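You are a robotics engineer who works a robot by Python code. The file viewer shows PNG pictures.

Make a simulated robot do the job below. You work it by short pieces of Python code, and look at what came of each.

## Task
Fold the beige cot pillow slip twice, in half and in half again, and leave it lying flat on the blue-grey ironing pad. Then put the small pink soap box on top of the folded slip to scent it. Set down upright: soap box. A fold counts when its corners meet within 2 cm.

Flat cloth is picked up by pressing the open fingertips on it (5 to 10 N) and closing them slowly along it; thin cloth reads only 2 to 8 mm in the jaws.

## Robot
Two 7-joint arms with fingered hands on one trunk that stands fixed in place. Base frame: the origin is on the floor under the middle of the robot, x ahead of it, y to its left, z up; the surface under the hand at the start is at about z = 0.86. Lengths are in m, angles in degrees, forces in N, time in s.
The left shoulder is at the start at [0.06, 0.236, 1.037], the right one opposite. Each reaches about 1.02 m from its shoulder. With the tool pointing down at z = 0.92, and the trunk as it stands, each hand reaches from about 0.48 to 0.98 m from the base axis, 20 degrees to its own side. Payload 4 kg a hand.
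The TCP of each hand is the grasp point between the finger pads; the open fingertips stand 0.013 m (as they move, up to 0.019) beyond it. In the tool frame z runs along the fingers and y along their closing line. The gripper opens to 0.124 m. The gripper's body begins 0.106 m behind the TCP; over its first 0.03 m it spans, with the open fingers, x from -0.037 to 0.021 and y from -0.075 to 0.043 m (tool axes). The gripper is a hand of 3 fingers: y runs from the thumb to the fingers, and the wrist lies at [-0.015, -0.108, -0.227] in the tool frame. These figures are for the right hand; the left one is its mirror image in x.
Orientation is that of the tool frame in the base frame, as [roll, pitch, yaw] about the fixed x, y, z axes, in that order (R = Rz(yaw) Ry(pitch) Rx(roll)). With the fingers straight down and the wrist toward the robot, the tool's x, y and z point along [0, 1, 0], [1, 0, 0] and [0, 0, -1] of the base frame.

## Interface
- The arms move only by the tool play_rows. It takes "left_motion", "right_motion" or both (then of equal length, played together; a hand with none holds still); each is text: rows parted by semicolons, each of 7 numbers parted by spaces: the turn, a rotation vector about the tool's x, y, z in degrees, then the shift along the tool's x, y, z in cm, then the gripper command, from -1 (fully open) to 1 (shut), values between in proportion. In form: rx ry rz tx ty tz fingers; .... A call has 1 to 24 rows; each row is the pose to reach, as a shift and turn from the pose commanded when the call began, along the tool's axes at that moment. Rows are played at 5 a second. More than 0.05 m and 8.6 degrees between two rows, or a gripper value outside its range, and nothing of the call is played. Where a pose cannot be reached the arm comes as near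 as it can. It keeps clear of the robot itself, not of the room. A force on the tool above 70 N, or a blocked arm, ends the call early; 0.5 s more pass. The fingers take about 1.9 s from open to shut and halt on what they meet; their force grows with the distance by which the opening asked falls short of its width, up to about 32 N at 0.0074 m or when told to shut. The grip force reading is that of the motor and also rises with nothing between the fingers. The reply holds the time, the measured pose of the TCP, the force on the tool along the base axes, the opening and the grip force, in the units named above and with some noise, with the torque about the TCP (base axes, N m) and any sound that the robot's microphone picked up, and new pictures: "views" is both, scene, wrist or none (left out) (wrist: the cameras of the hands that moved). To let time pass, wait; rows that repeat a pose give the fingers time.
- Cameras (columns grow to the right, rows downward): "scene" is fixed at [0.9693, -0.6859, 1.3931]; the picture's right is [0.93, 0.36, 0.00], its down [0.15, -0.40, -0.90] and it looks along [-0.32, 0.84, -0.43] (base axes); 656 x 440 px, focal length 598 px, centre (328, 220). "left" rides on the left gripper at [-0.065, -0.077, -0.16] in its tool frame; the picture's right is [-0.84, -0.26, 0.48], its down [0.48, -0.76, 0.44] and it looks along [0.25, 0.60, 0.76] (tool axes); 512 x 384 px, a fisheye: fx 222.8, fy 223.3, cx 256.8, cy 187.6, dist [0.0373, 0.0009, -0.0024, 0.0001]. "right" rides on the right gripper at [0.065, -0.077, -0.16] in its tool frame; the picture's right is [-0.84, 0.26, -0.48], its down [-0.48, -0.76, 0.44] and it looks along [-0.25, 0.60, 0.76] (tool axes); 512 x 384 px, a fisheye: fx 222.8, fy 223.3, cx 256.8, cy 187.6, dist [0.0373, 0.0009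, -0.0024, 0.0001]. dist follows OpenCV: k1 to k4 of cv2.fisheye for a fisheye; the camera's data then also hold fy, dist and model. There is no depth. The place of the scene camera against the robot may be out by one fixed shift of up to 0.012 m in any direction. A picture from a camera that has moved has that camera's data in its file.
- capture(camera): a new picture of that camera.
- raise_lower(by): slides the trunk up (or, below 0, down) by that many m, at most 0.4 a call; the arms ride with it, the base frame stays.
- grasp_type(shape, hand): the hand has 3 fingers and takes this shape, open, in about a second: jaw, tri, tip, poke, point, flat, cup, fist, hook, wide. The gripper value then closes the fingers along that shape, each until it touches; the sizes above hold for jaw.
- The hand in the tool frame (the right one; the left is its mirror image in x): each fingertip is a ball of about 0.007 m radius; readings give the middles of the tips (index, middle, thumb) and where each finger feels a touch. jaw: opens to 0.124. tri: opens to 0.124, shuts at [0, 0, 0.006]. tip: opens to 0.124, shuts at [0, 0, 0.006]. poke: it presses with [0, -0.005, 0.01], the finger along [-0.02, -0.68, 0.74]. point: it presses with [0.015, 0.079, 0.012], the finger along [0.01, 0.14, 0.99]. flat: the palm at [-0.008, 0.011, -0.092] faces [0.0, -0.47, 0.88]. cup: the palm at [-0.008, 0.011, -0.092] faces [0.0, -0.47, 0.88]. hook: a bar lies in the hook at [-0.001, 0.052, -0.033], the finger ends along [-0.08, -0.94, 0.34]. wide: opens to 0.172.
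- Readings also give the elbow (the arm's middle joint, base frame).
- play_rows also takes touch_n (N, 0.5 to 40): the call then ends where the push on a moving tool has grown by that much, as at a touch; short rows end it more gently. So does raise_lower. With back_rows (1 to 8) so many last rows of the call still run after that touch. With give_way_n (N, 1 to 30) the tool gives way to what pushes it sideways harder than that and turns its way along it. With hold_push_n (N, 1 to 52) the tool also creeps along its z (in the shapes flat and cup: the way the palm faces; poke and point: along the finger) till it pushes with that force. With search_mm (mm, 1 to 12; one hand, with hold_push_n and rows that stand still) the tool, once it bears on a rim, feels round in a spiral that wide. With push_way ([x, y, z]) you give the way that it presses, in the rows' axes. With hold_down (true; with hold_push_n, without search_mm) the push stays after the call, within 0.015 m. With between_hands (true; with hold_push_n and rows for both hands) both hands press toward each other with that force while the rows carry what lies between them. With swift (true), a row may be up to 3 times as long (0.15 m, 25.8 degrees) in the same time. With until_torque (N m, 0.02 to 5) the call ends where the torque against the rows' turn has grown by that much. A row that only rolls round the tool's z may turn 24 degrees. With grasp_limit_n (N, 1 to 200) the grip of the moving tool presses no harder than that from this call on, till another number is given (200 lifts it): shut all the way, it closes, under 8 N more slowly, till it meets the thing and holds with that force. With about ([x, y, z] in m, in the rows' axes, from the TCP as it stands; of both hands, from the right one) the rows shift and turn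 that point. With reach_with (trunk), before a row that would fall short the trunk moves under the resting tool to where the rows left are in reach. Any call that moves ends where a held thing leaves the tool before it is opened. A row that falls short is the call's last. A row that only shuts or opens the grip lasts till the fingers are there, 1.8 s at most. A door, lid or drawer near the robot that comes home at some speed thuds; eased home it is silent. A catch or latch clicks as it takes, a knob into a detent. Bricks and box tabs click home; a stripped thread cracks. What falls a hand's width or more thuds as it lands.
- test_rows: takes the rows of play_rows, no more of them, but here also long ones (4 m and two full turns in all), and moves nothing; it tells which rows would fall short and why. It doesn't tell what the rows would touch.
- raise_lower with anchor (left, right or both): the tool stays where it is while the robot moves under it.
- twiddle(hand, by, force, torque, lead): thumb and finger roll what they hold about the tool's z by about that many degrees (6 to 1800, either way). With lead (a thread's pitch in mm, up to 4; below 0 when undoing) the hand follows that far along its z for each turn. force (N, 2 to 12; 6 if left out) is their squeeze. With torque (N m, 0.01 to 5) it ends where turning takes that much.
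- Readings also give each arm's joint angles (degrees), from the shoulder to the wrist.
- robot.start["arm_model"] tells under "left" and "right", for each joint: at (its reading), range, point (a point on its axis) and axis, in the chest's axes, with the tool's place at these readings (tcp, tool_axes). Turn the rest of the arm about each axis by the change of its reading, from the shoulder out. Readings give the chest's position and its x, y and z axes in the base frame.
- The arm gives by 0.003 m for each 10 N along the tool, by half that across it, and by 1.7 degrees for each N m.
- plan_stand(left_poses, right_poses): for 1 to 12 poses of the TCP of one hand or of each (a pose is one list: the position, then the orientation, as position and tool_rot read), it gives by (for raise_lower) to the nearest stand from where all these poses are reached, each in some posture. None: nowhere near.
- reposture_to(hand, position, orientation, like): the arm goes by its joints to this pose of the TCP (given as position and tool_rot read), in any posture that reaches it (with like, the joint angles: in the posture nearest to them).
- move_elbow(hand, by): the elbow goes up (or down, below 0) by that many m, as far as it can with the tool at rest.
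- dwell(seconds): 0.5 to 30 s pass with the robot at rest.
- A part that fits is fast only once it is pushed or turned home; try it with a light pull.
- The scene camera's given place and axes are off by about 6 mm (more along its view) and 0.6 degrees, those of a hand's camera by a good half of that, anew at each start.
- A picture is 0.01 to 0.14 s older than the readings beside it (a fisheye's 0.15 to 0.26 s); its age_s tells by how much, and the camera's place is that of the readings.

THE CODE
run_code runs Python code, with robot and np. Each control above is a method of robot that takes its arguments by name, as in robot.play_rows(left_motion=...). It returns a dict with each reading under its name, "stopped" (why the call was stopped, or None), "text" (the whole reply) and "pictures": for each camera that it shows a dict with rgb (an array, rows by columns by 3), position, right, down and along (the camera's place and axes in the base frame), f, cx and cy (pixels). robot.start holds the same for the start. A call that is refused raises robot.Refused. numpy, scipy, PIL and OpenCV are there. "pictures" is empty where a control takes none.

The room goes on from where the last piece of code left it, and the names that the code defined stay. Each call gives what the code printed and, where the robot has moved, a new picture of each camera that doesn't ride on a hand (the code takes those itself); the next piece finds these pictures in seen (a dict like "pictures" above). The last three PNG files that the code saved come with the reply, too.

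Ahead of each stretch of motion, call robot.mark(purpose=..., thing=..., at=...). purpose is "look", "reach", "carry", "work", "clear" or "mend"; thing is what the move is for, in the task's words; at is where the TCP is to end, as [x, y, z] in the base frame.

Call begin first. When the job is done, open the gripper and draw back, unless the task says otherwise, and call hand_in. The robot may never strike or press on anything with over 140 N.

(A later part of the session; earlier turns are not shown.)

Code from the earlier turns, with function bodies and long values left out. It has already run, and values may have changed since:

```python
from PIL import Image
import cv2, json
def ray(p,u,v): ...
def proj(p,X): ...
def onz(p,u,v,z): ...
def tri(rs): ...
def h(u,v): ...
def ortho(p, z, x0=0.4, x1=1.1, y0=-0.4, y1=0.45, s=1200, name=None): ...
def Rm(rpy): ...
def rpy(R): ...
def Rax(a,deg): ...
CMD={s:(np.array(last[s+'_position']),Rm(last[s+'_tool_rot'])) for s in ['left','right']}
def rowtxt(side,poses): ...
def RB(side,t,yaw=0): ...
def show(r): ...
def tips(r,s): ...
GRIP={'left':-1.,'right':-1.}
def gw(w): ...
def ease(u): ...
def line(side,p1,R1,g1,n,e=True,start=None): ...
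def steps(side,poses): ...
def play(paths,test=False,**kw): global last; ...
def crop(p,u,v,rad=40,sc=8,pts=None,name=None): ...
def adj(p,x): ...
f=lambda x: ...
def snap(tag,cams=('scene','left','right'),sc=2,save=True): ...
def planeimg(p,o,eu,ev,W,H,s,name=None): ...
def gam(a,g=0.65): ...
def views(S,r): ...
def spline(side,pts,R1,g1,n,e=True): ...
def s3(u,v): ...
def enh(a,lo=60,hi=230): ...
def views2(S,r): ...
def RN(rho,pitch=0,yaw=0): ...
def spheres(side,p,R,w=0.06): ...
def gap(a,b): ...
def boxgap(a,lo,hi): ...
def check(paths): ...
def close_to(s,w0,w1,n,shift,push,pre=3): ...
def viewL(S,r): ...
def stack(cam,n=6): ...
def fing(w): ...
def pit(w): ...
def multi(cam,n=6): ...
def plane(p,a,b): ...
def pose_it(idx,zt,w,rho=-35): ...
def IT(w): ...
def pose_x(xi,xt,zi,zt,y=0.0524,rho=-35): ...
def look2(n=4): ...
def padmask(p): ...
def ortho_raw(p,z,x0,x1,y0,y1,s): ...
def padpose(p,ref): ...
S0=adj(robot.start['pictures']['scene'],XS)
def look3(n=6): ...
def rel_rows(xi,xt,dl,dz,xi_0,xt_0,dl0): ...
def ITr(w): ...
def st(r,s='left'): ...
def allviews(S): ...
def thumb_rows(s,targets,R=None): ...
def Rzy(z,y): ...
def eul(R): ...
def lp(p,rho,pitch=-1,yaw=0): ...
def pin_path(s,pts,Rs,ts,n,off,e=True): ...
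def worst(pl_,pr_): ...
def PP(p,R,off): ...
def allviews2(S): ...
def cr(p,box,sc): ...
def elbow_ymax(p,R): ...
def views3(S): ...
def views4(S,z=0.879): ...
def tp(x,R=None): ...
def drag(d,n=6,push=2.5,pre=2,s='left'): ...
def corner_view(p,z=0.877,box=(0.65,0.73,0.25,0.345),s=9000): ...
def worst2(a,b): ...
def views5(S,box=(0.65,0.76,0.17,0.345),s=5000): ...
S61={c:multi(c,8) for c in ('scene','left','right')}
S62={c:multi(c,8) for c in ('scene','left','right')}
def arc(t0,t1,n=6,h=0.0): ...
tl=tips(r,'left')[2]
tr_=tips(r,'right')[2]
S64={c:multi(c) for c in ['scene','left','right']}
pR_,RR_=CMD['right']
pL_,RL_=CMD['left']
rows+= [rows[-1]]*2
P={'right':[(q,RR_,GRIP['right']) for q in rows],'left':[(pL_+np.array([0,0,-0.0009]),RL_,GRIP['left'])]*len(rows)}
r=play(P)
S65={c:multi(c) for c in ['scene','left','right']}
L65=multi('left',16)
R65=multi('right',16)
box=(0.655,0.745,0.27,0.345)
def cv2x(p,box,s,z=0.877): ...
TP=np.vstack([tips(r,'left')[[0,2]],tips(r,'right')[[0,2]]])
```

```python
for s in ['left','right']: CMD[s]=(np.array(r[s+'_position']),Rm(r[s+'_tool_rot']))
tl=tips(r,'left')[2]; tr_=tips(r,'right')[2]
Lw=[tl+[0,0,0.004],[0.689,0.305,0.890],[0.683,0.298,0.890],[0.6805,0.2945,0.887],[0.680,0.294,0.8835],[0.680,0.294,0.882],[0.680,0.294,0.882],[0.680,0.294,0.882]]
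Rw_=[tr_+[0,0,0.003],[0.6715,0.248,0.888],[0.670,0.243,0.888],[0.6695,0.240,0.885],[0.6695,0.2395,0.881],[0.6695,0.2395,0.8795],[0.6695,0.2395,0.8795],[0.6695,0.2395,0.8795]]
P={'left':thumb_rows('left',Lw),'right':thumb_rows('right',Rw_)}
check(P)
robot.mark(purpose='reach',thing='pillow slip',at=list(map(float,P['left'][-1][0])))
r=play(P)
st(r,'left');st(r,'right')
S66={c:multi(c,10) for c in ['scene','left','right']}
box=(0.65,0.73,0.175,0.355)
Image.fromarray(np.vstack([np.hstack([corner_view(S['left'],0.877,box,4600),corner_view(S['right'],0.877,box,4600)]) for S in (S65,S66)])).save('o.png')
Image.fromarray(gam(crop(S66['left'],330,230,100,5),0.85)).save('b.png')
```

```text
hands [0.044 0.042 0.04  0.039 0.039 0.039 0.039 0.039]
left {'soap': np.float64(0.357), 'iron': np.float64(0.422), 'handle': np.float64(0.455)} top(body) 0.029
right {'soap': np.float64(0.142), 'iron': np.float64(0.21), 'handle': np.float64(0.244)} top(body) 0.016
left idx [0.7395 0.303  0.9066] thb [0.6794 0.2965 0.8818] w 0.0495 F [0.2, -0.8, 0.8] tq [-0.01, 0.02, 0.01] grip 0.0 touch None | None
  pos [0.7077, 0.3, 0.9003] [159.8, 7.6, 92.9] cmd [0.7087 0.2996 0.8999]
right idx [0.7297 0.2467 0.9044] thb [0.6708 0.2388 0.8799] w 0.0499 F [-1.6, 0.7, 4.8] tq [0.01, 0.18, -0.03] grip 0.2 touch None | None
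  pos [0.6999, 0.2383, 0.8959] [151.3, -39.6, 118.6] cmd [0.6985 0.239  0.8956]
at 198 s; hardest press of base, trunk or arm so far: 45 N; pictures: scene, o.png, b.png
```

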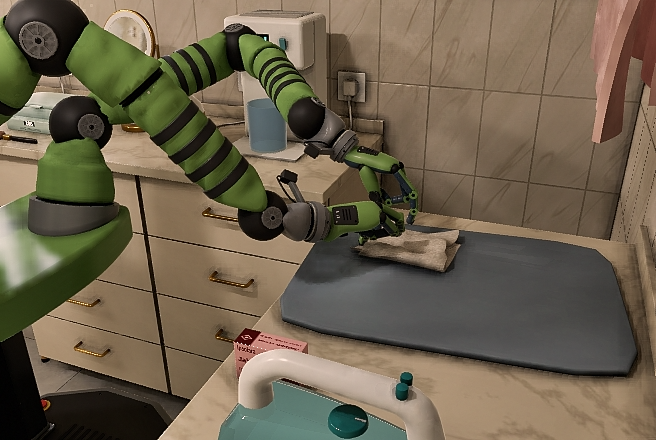

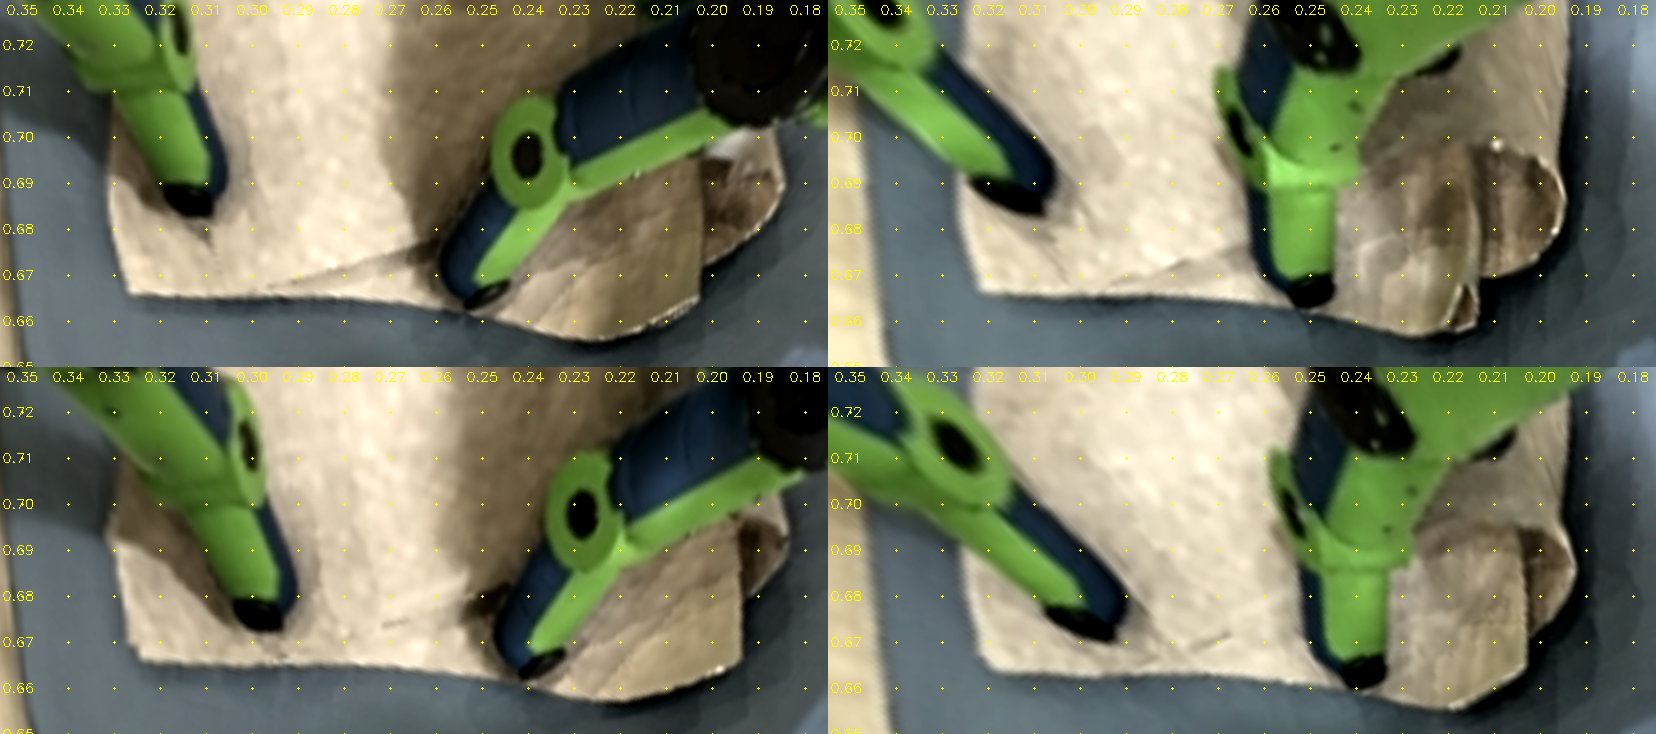

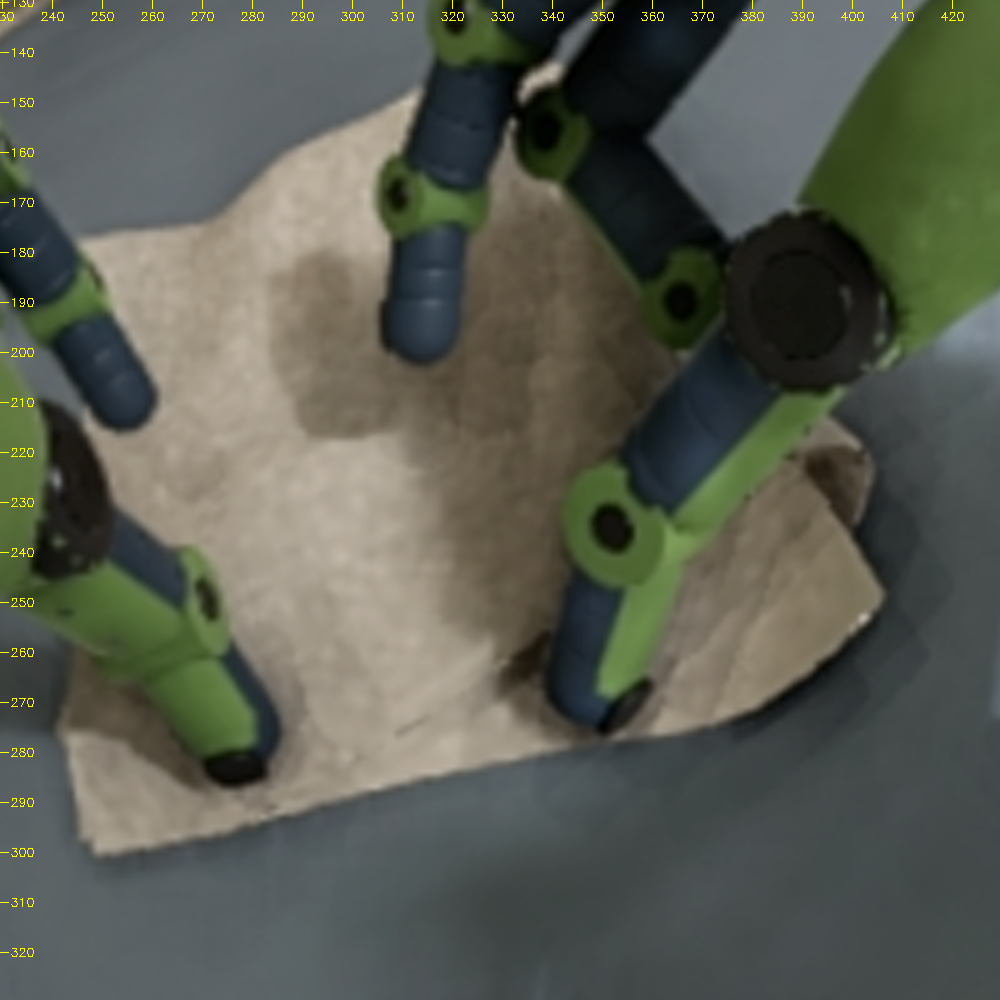

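```python
pL_,RL_=CMD['left']
rows=[pL_+np.array([0,0.002,-0.0006])]
for k in ease(np.arange(1,9)/8): rows.append(pL_+np.array([0.002*k,0.002+0.021*k,-0.0006]))
rows+=[rows[-1]]*2
P={'left':[(q,RL_,GRIP['left']) for q in rows]}
print(elbow_ymax(rows[-1],RL_))
robot.mark(purpose='work',thing='pillow slip',at=list(map(float,rows[-1])))
r=play(P)
st(r,'left');st(r,'right')
S67={c:multi(c,10) for c in ['scene','left','right']}
box=(0.65,0.73,0.175,0.355)
Image.fromarray(np.vstack([np.hstack([corner_view(S['left'],0.877,box,4600),corner_view(S['right'],0.877,box,4600)]) for S in (S66,S67)])).save('o.png')
Image.fromarray(gam(crop(S67['left'],330,230,100,5),0.85)).save('b.png')
TP=np.vstack([tips(r,'left')[[0,2]],tips(r,'right')[[0,2]]])
Image.fromarray(gam(crop(S67['scene'],410,245,60,9,TP),0.8)).save('a.png')
```

```text
0.591
left idx [0.7414 0.3261 0.907 ] thb [0.6821 0.3189 0.8831] w 0.0483 F [-0.9, -0.5, 0.4] tq [-0.05, 0.01, 0.01] grip 0.1 touch None | None
  pos [0.7096, 0.3231, 0.9007] [159.8, 7.6, 92.9] cmd [0.7107 0.3226 0.8993]
right idx [0.7294 0.2474 0.9047] thb [0.6697 0.2386 0.8799] w 0.0493 F [-0.7, 1.5, 5.9] tq [-0.02, 0.21, -0.06] grip 0.1 touch None | None
  pos [0.6996, 0.2391, 0.8961] [151.1, -39.6, 118.6] cmd [0.6985 0.239  0.8956]
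at 200 s; hardest press of base, trunk or arm so far: 45 N; pictures: scene, o.png, b.png, a.png
```

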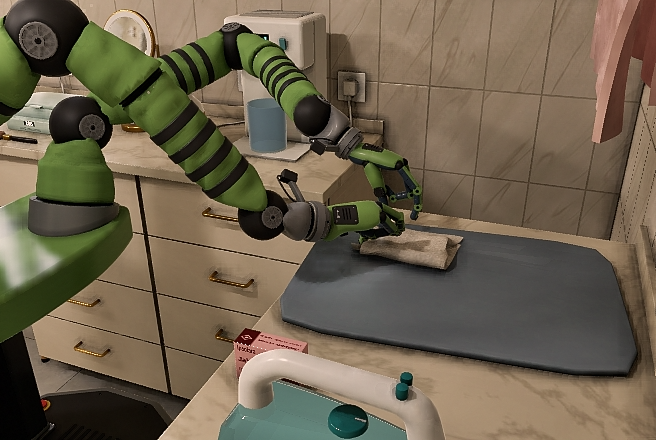

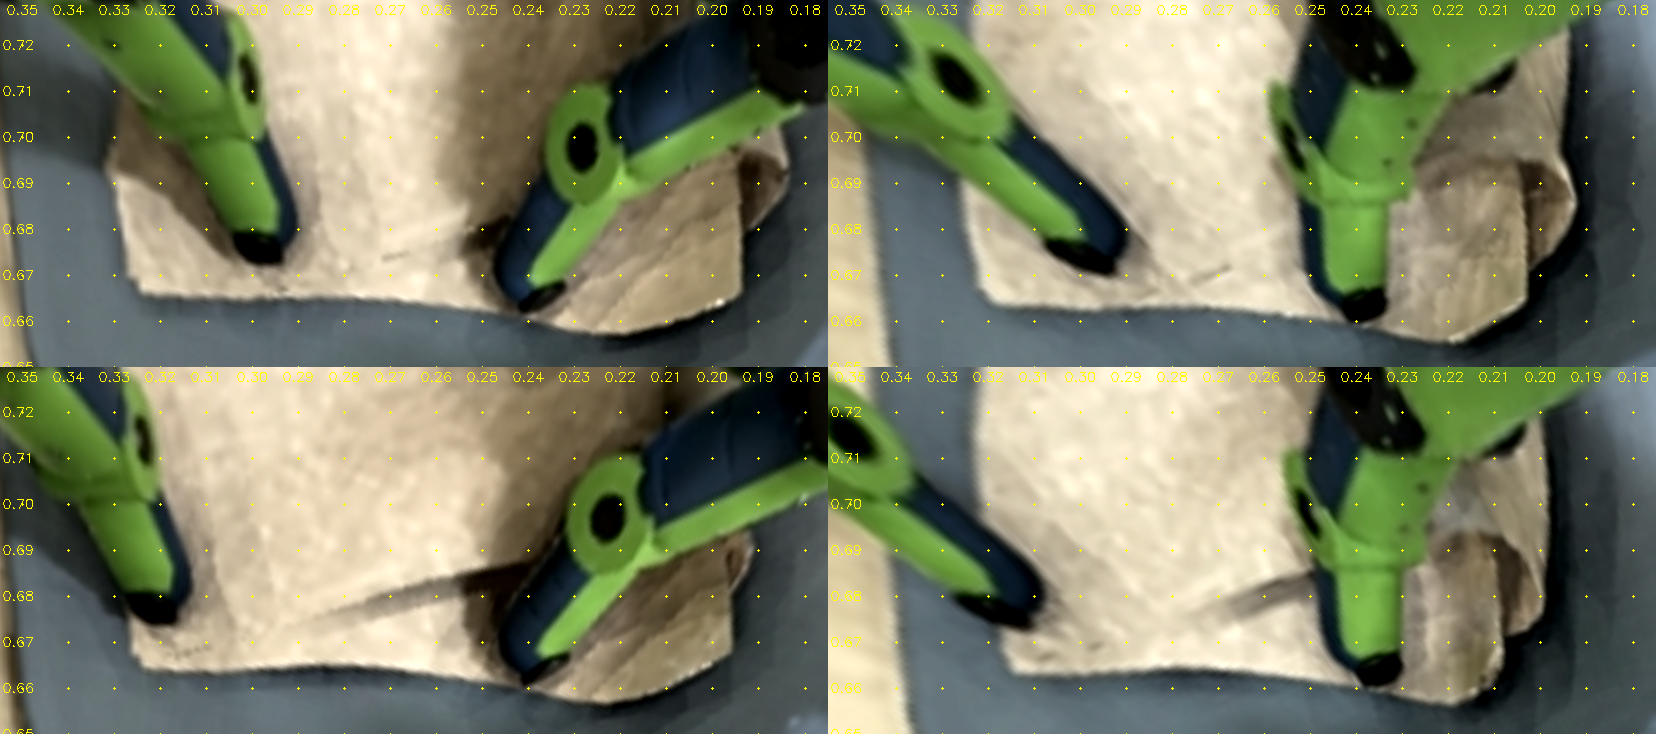

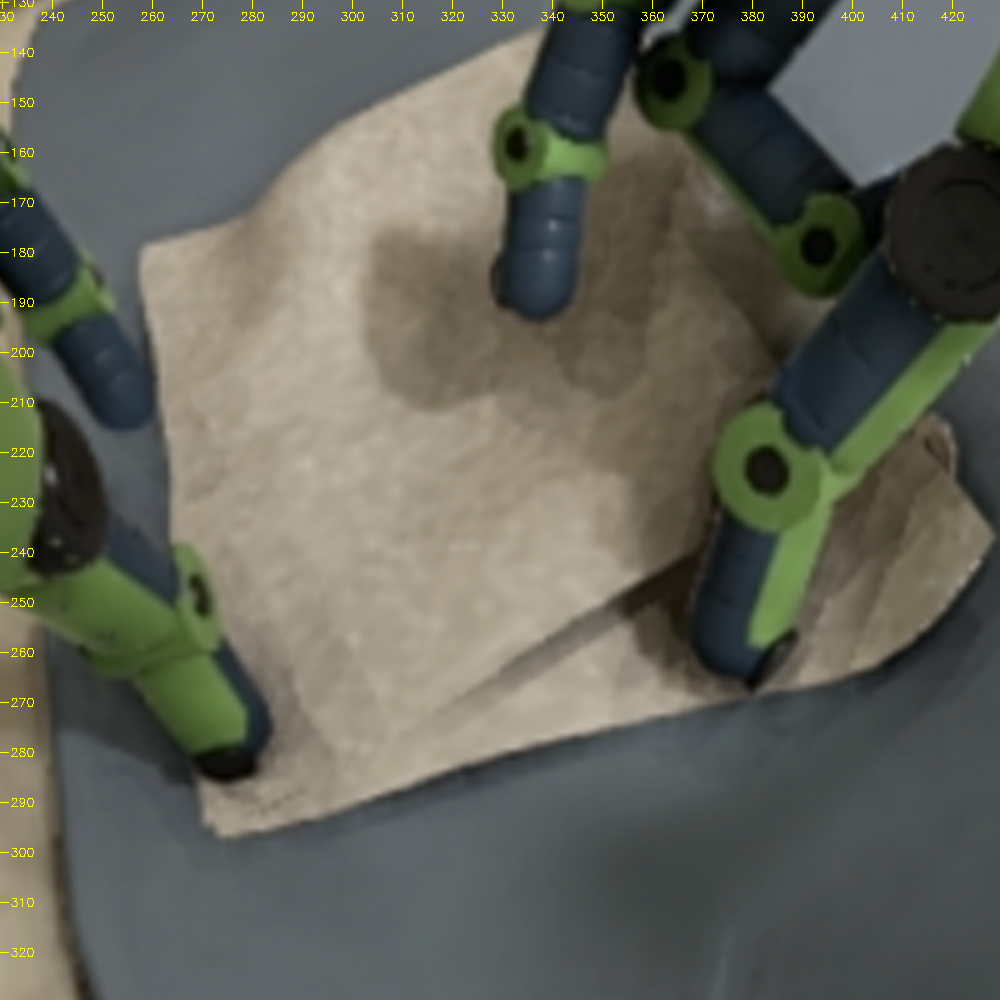

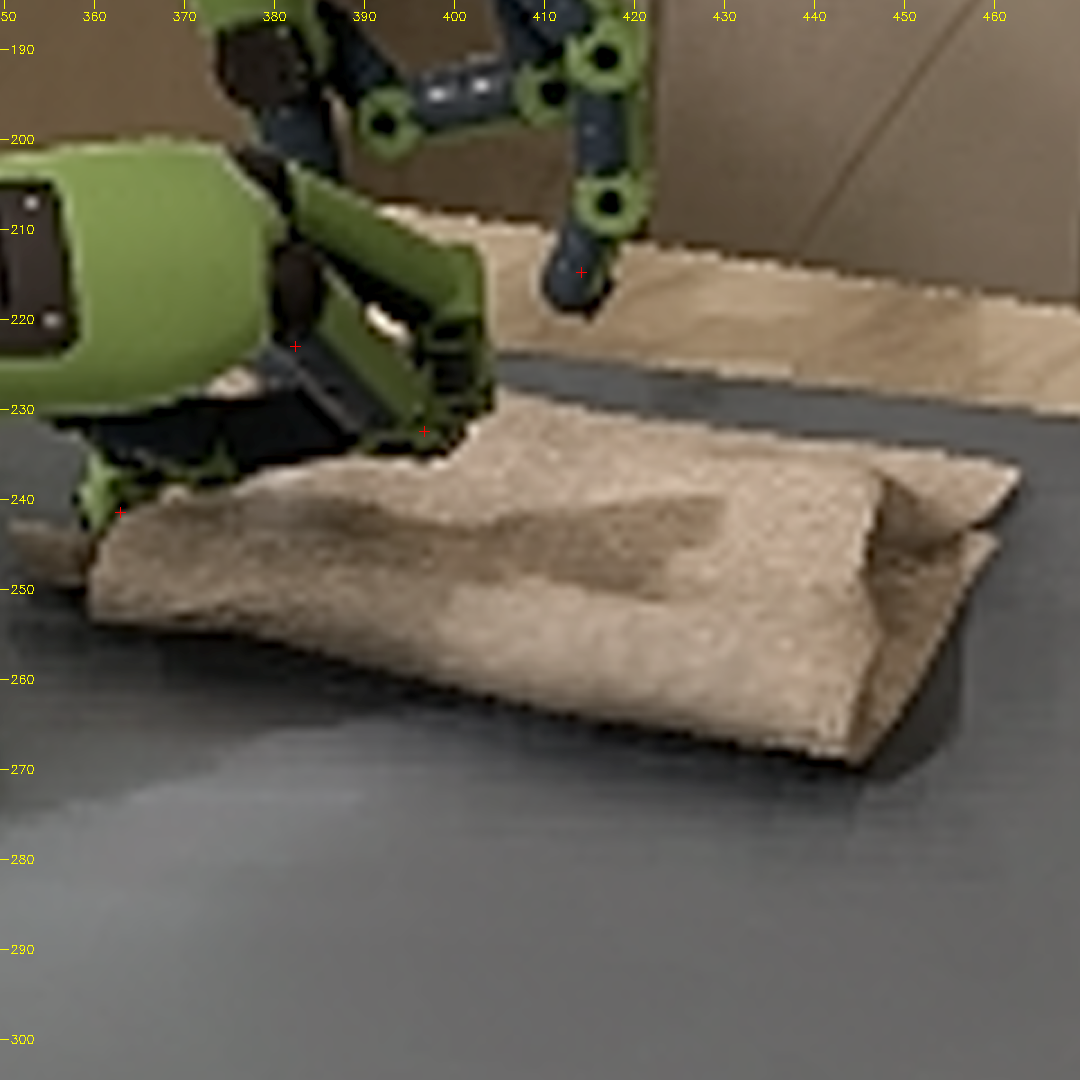

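```python
for s in ['left','right']: CMD[s]=(np.array(r[s+'_position']),Rm(r[s+'_tool_rot']))
P={}
u=np.arange(1,7)/6
dz=np.array([0.004,0.012,0.025,0.040,0.051,0.055])
P['left']=[(CMD['left'][0]+np.array([0,0,h]),CMD['left'][1],GRIP['left']) for h in dz]
P['right']=[(CMD['right'][0]+np.array([0,-0.035*max(0,(h-0.012)/0.043)**1.5,h]),CMD['right'][1],GRIP['right']) for h in dz]
check(P)
robot.mark(purpose='clear',thing='pillow slip',at=list(map(float,P['right'][-1][0])))
r=play(P)
st(r,'left');st(r,'right'); print(r['left_elbow'])
S68={c:multi(c,12) for c in ['scene','left','right']}
box=(0.65,0.73,0.175,0.355)
a=ortho(S68['left'],0.879,0.64,0.88,0.15,0.38,3600); b=ortho(S68['right'],0.879,0.64,0.88,0.15,0.38,3600)
Image.fromarray(np.vstack([gam(np.hstack([a,b]),0.8)[:,:1654],np.hstack([corner_view(S68['left'],0.877,box,4600),corner_view(S68['right'],0.877,box,4600)])[:,:1654]])).save('o.png')
Image.fromarray(gam(crop(S68['left'],325,250,90,6),0.85)).save('b.png')
Image.fromarray(gam(crop(S68['scene'],410,245,60,9),0.8)).save('a.png')
```

```text
hands [0.063 0.063 0.069 0.081 0.093 0.098]
left {'soap': np.float64(0.382), 'iron': np.float64(0.446), 'handle': np.float64(0.478)} top(body) 0.034
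right {'soap': np.float64(0.143), 'iron': np.float64(0.198), 'handle': np.float64(0.213)} top(body) 0.02
left idx [0.7406 0.3253 0.9604] thb [0.6807 0.3178 0.937 ] w 0.0485 F [0.4, -0.7, 0.0] tq [0.0, 0.02, -0.04] grip 0.2 touch None | None
  pos [0.7088, 0.3223, 0.9541] [159.8, 7.6, 92.9] cmd [0.7096 0.3231 0.9557]
right idx [0.7283 0.2113 0.9583] thb [0.6686 0.2024 0.9334] w 0.0493 F [0.0, -0.8, 1.1] tq [-0.02, -0.01, 0.02] grip 0.0 touch None | None
  pos [0.6985, 0.2029, 0.9497] [151.2, -39.2, 118.5] cmd [0.6996 0.2041 0.9511]
[0.2259, 0.5627, 1.1978]
at 202 s; hardest press of base, trunk or arm so far: 45 N; pictures: scene, o.png, b.png, a.png
```

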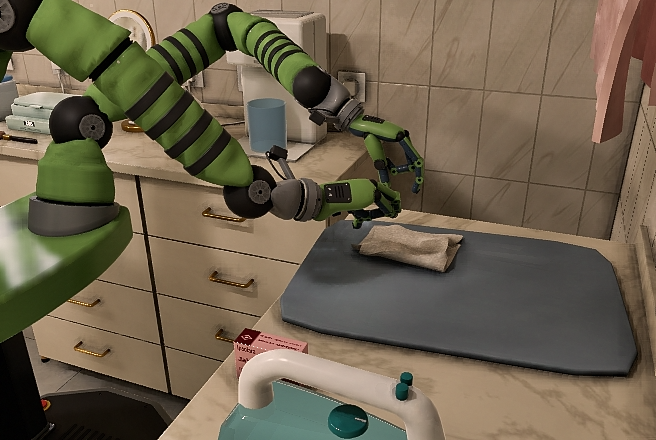

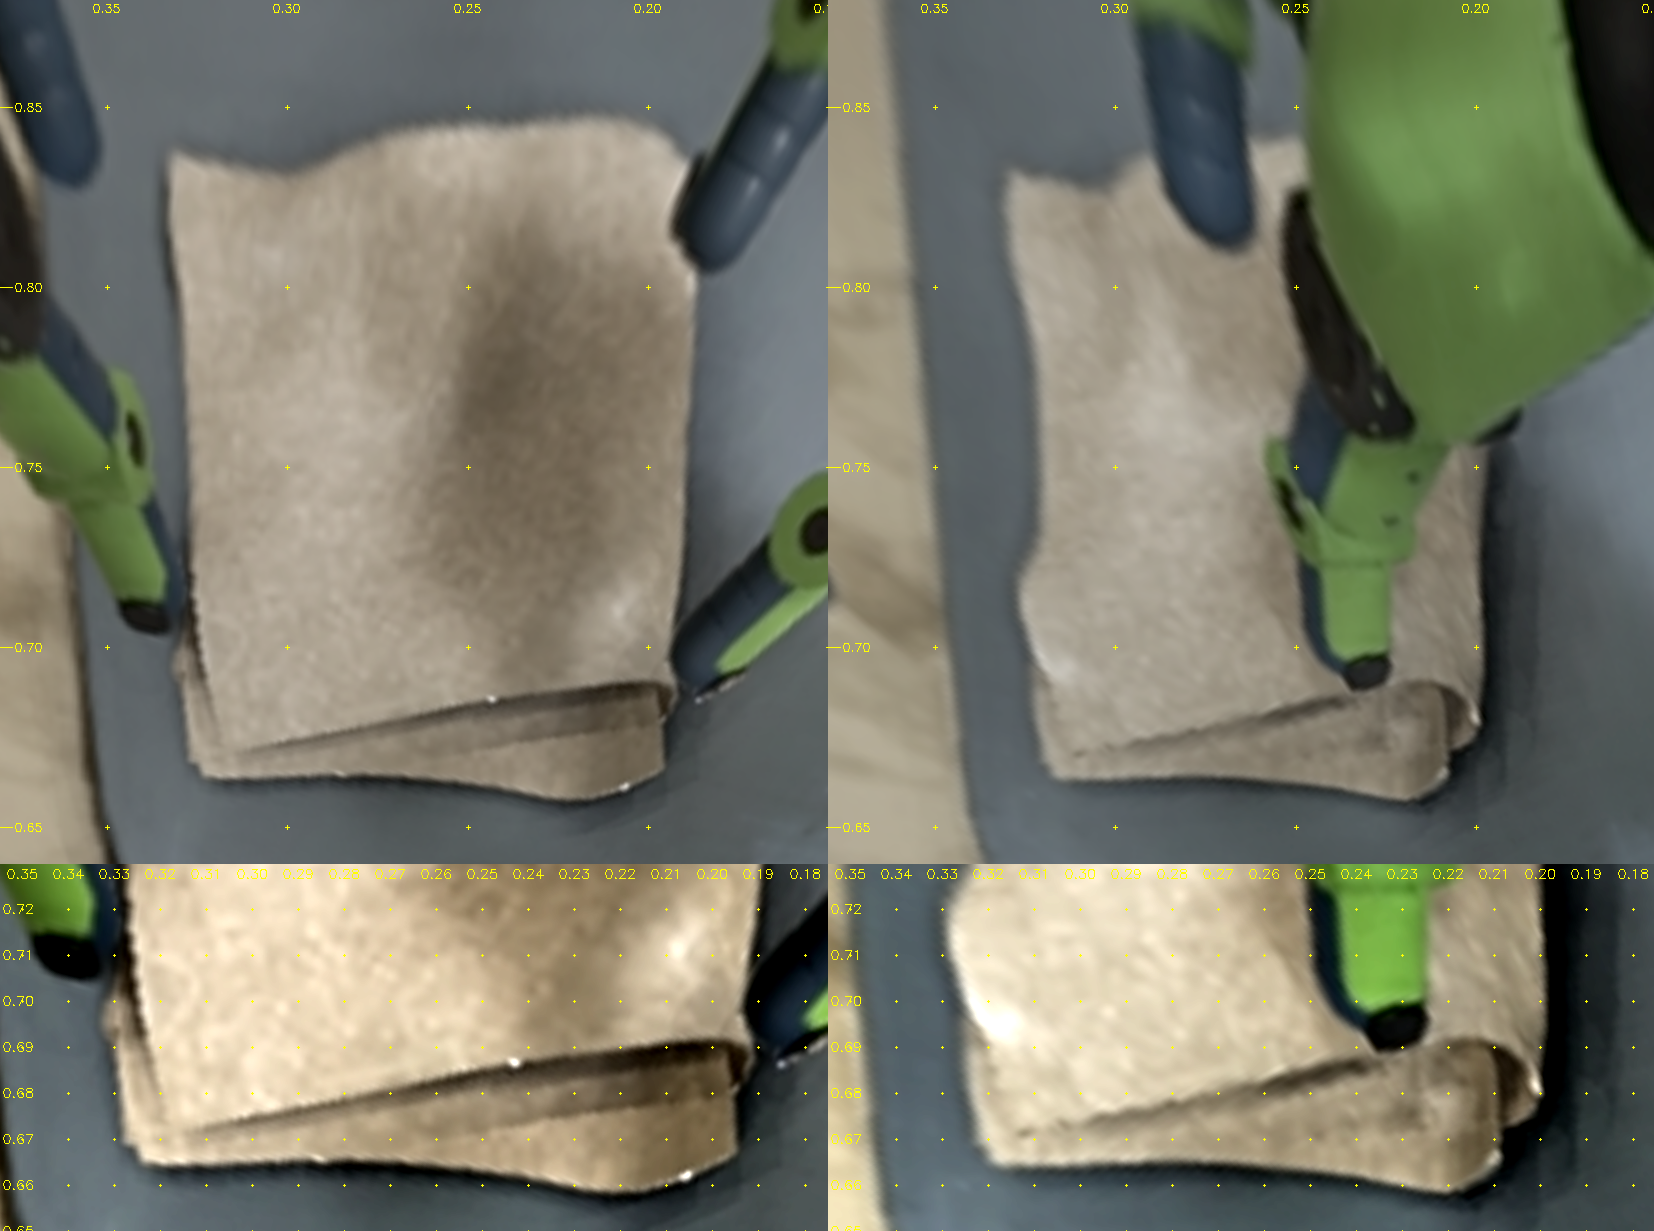

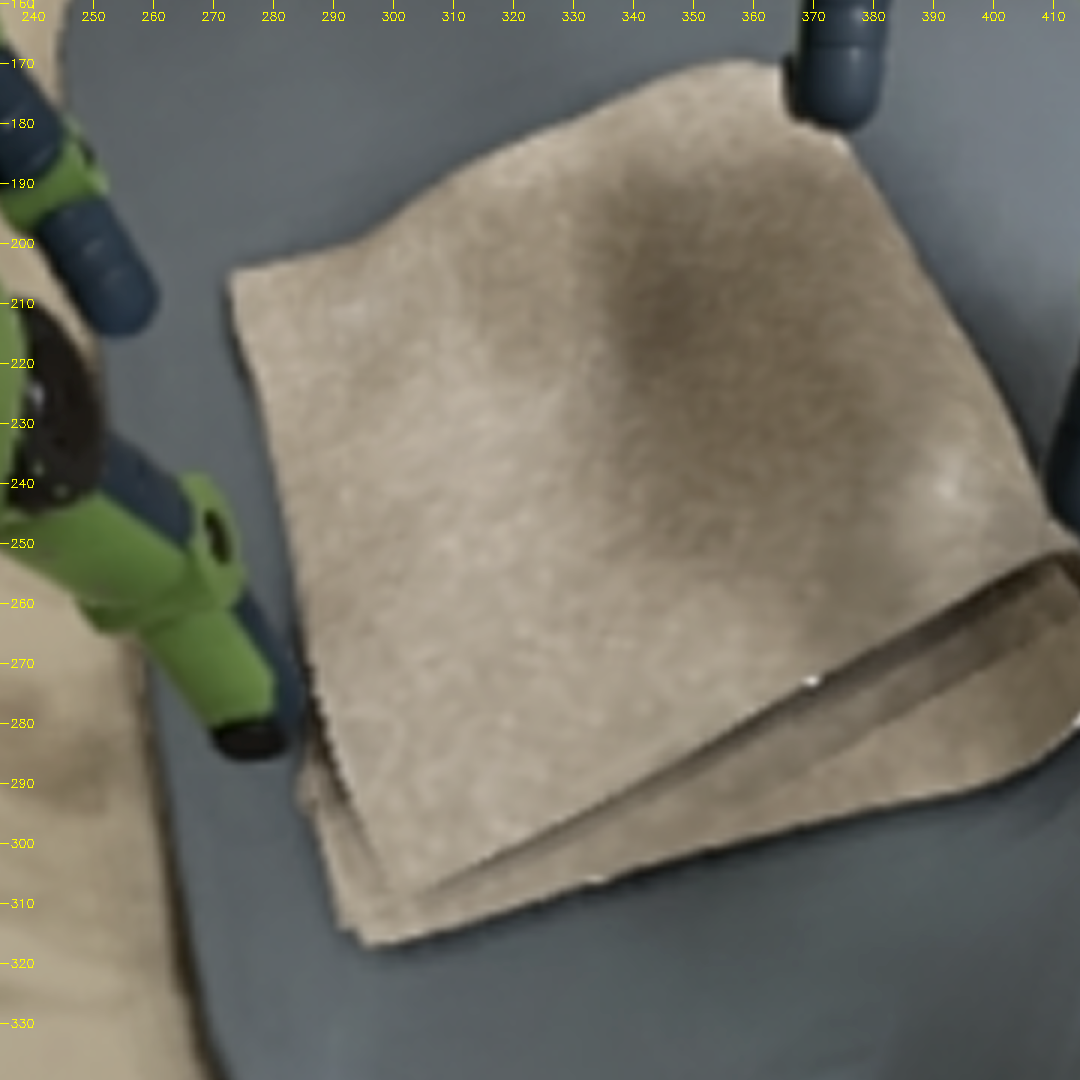

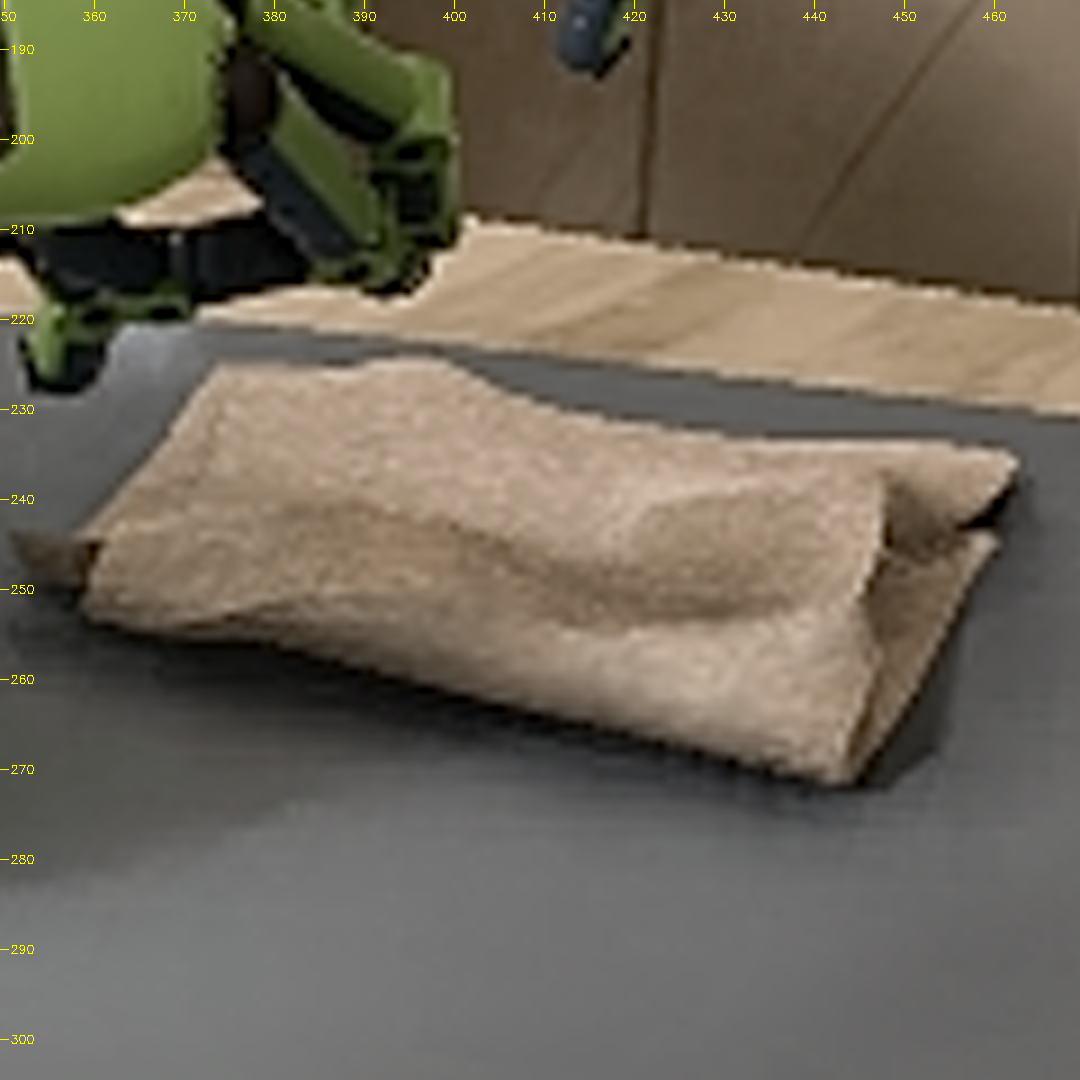

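```python
L68=multi('left',24)
def lin(im,lo=2,hi=99.5):
    im=im.astype(float); a,b=np.percentile(im,lo),np.percentile(im,hi); return (np.clip((im-a)/(b-a),0,1)*255).astype(np.uint8)
box=(0.655,0.725,0.305,0.35)
ims=[corner_view(p,0.877,box,9000) for p in (S61['left'],S62['left'],S65['left'],S66['left'])]
row1=np.hstack(ims)
ims=[corner_view(p,0.877,box,9000) for p in (S67['left'],L68,S66['right'],S68['right'])]
Image.fromarray(np.vstack([row1,np.hstack(ims)])).save('o.png')
def nn_crop(p,u0,u1,v0,v1,sc):
    im=lin(p['rgb'][v0:v1,u0:u1]); return cv2.resize(im,None,fx=sc,fy=sc,interpolation=cv2.INTER_LANCZOS4)
Image.fromarray(np.hstack([nn_crop(L68,272,312,270,325,18),nn_crop(S66['left'],228,268,255,310,18)])).save('b.png')
```

```text
at 202 s; hardest press of base, trunk or arm so far: 45 N; pictures: o.png, b.png
```

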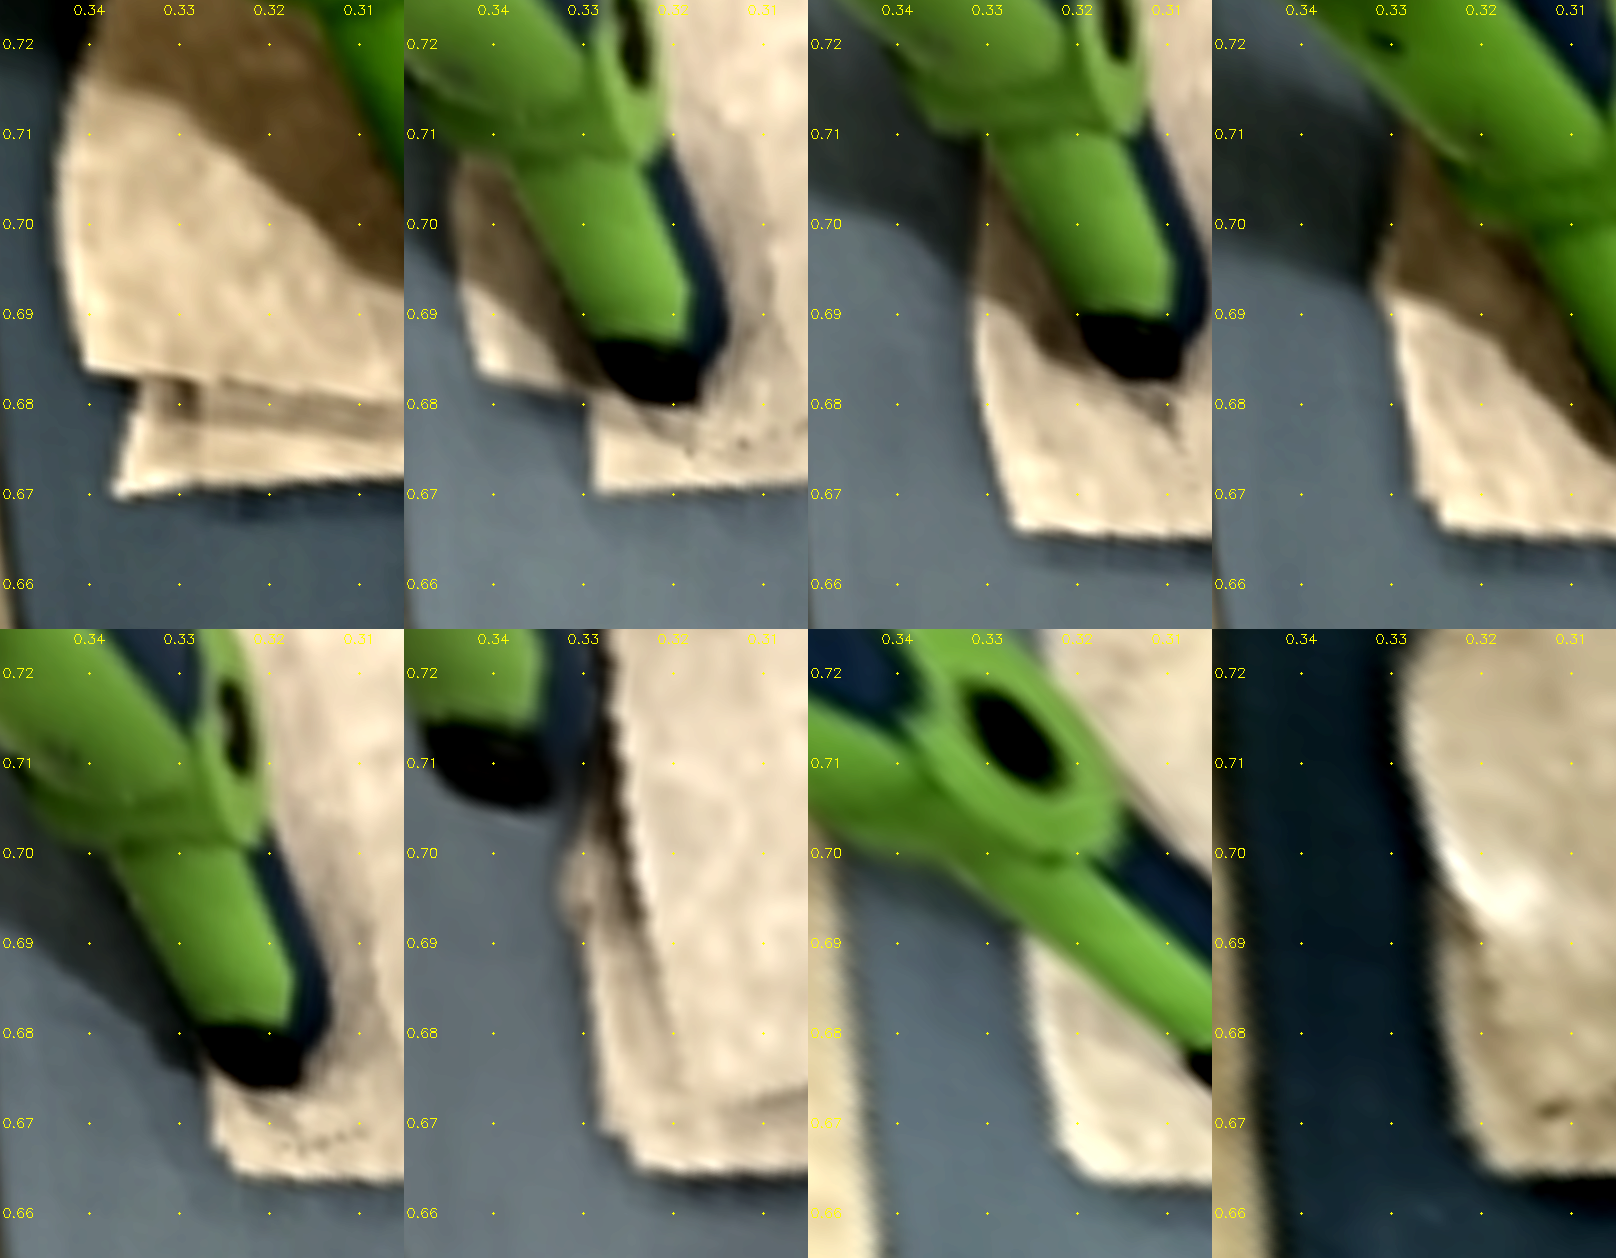

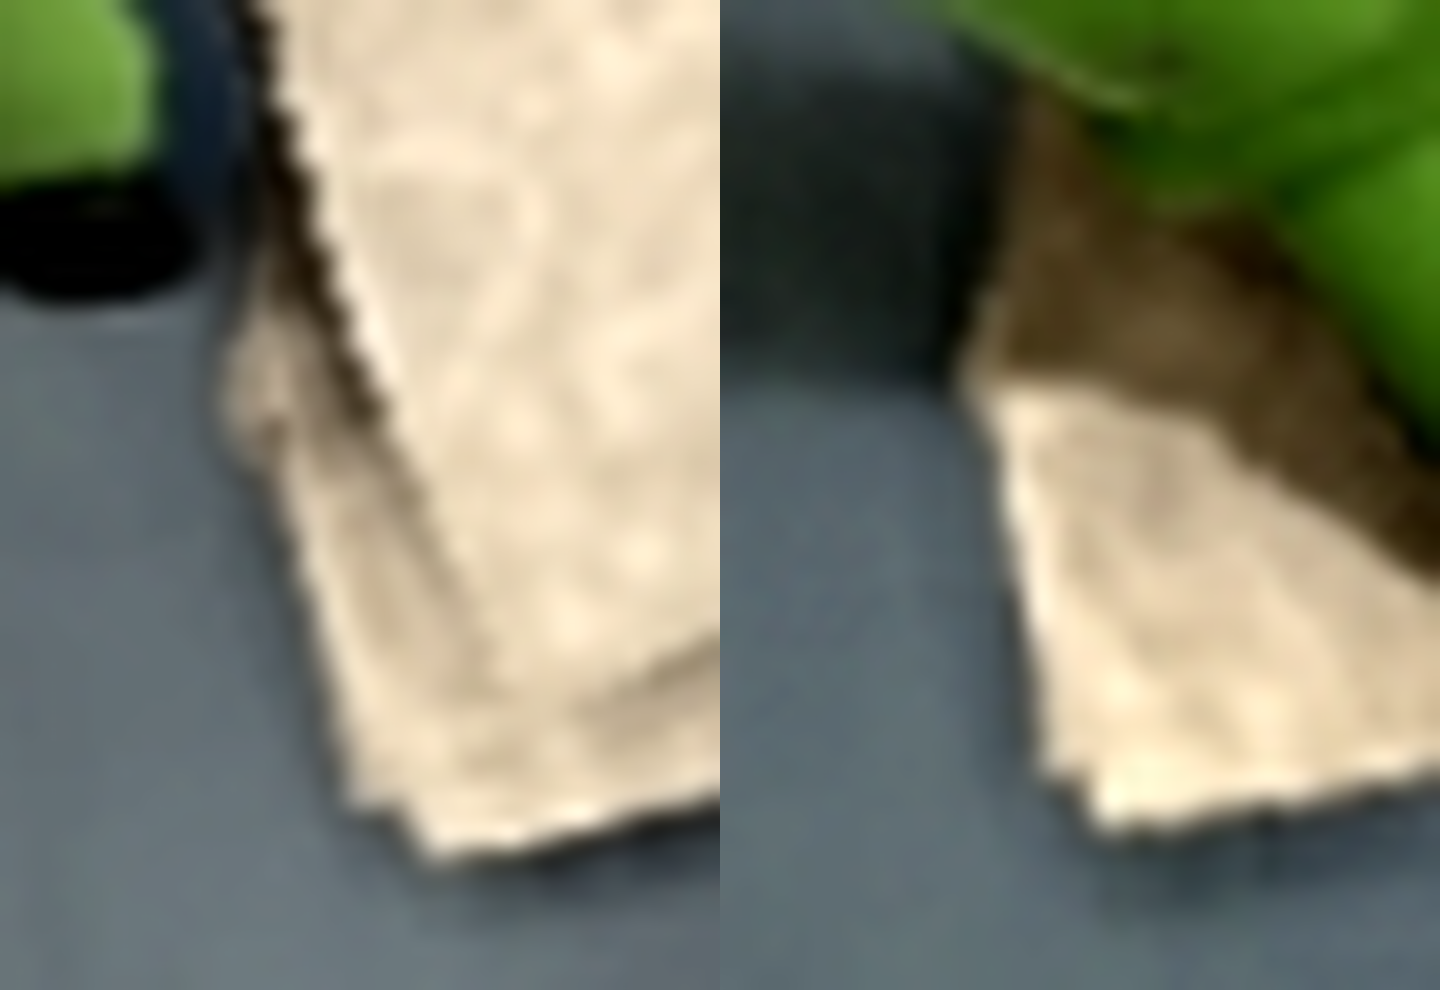

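```python
box=(0.645,0.725,0.27,0.355)
names=[f'S{k}' for k in range(47,62)]
ims=[]
for n in names:
    S=globals()[n]
    im=corner_view(S['left'],0.877,box,3900); cv2.putText(im,n,(120,300),0,0.7,(255,0,0),2); ims.append(im)
Image.fromarray(np.vstack([np.hstack(ims[i:i+5]) for i in (0,5,10)])).save('o.png')
ims=[]
for n in names:
    S=globals()[n]
    im=corner_view(S['right'],0.877,box,3900); cv2.putText(im,n,(120,300),0,0.7,(255,0,0),2); ims.append(im)
Image.fromarray(np.vstack([np.hstack(ims[i:i+5]) for i in (0,5,10)])).save('b.png')
```

```text
at 202 s; hardest press of base, trunk or arm so far: 45 N; pictures: o.png, b.png
```

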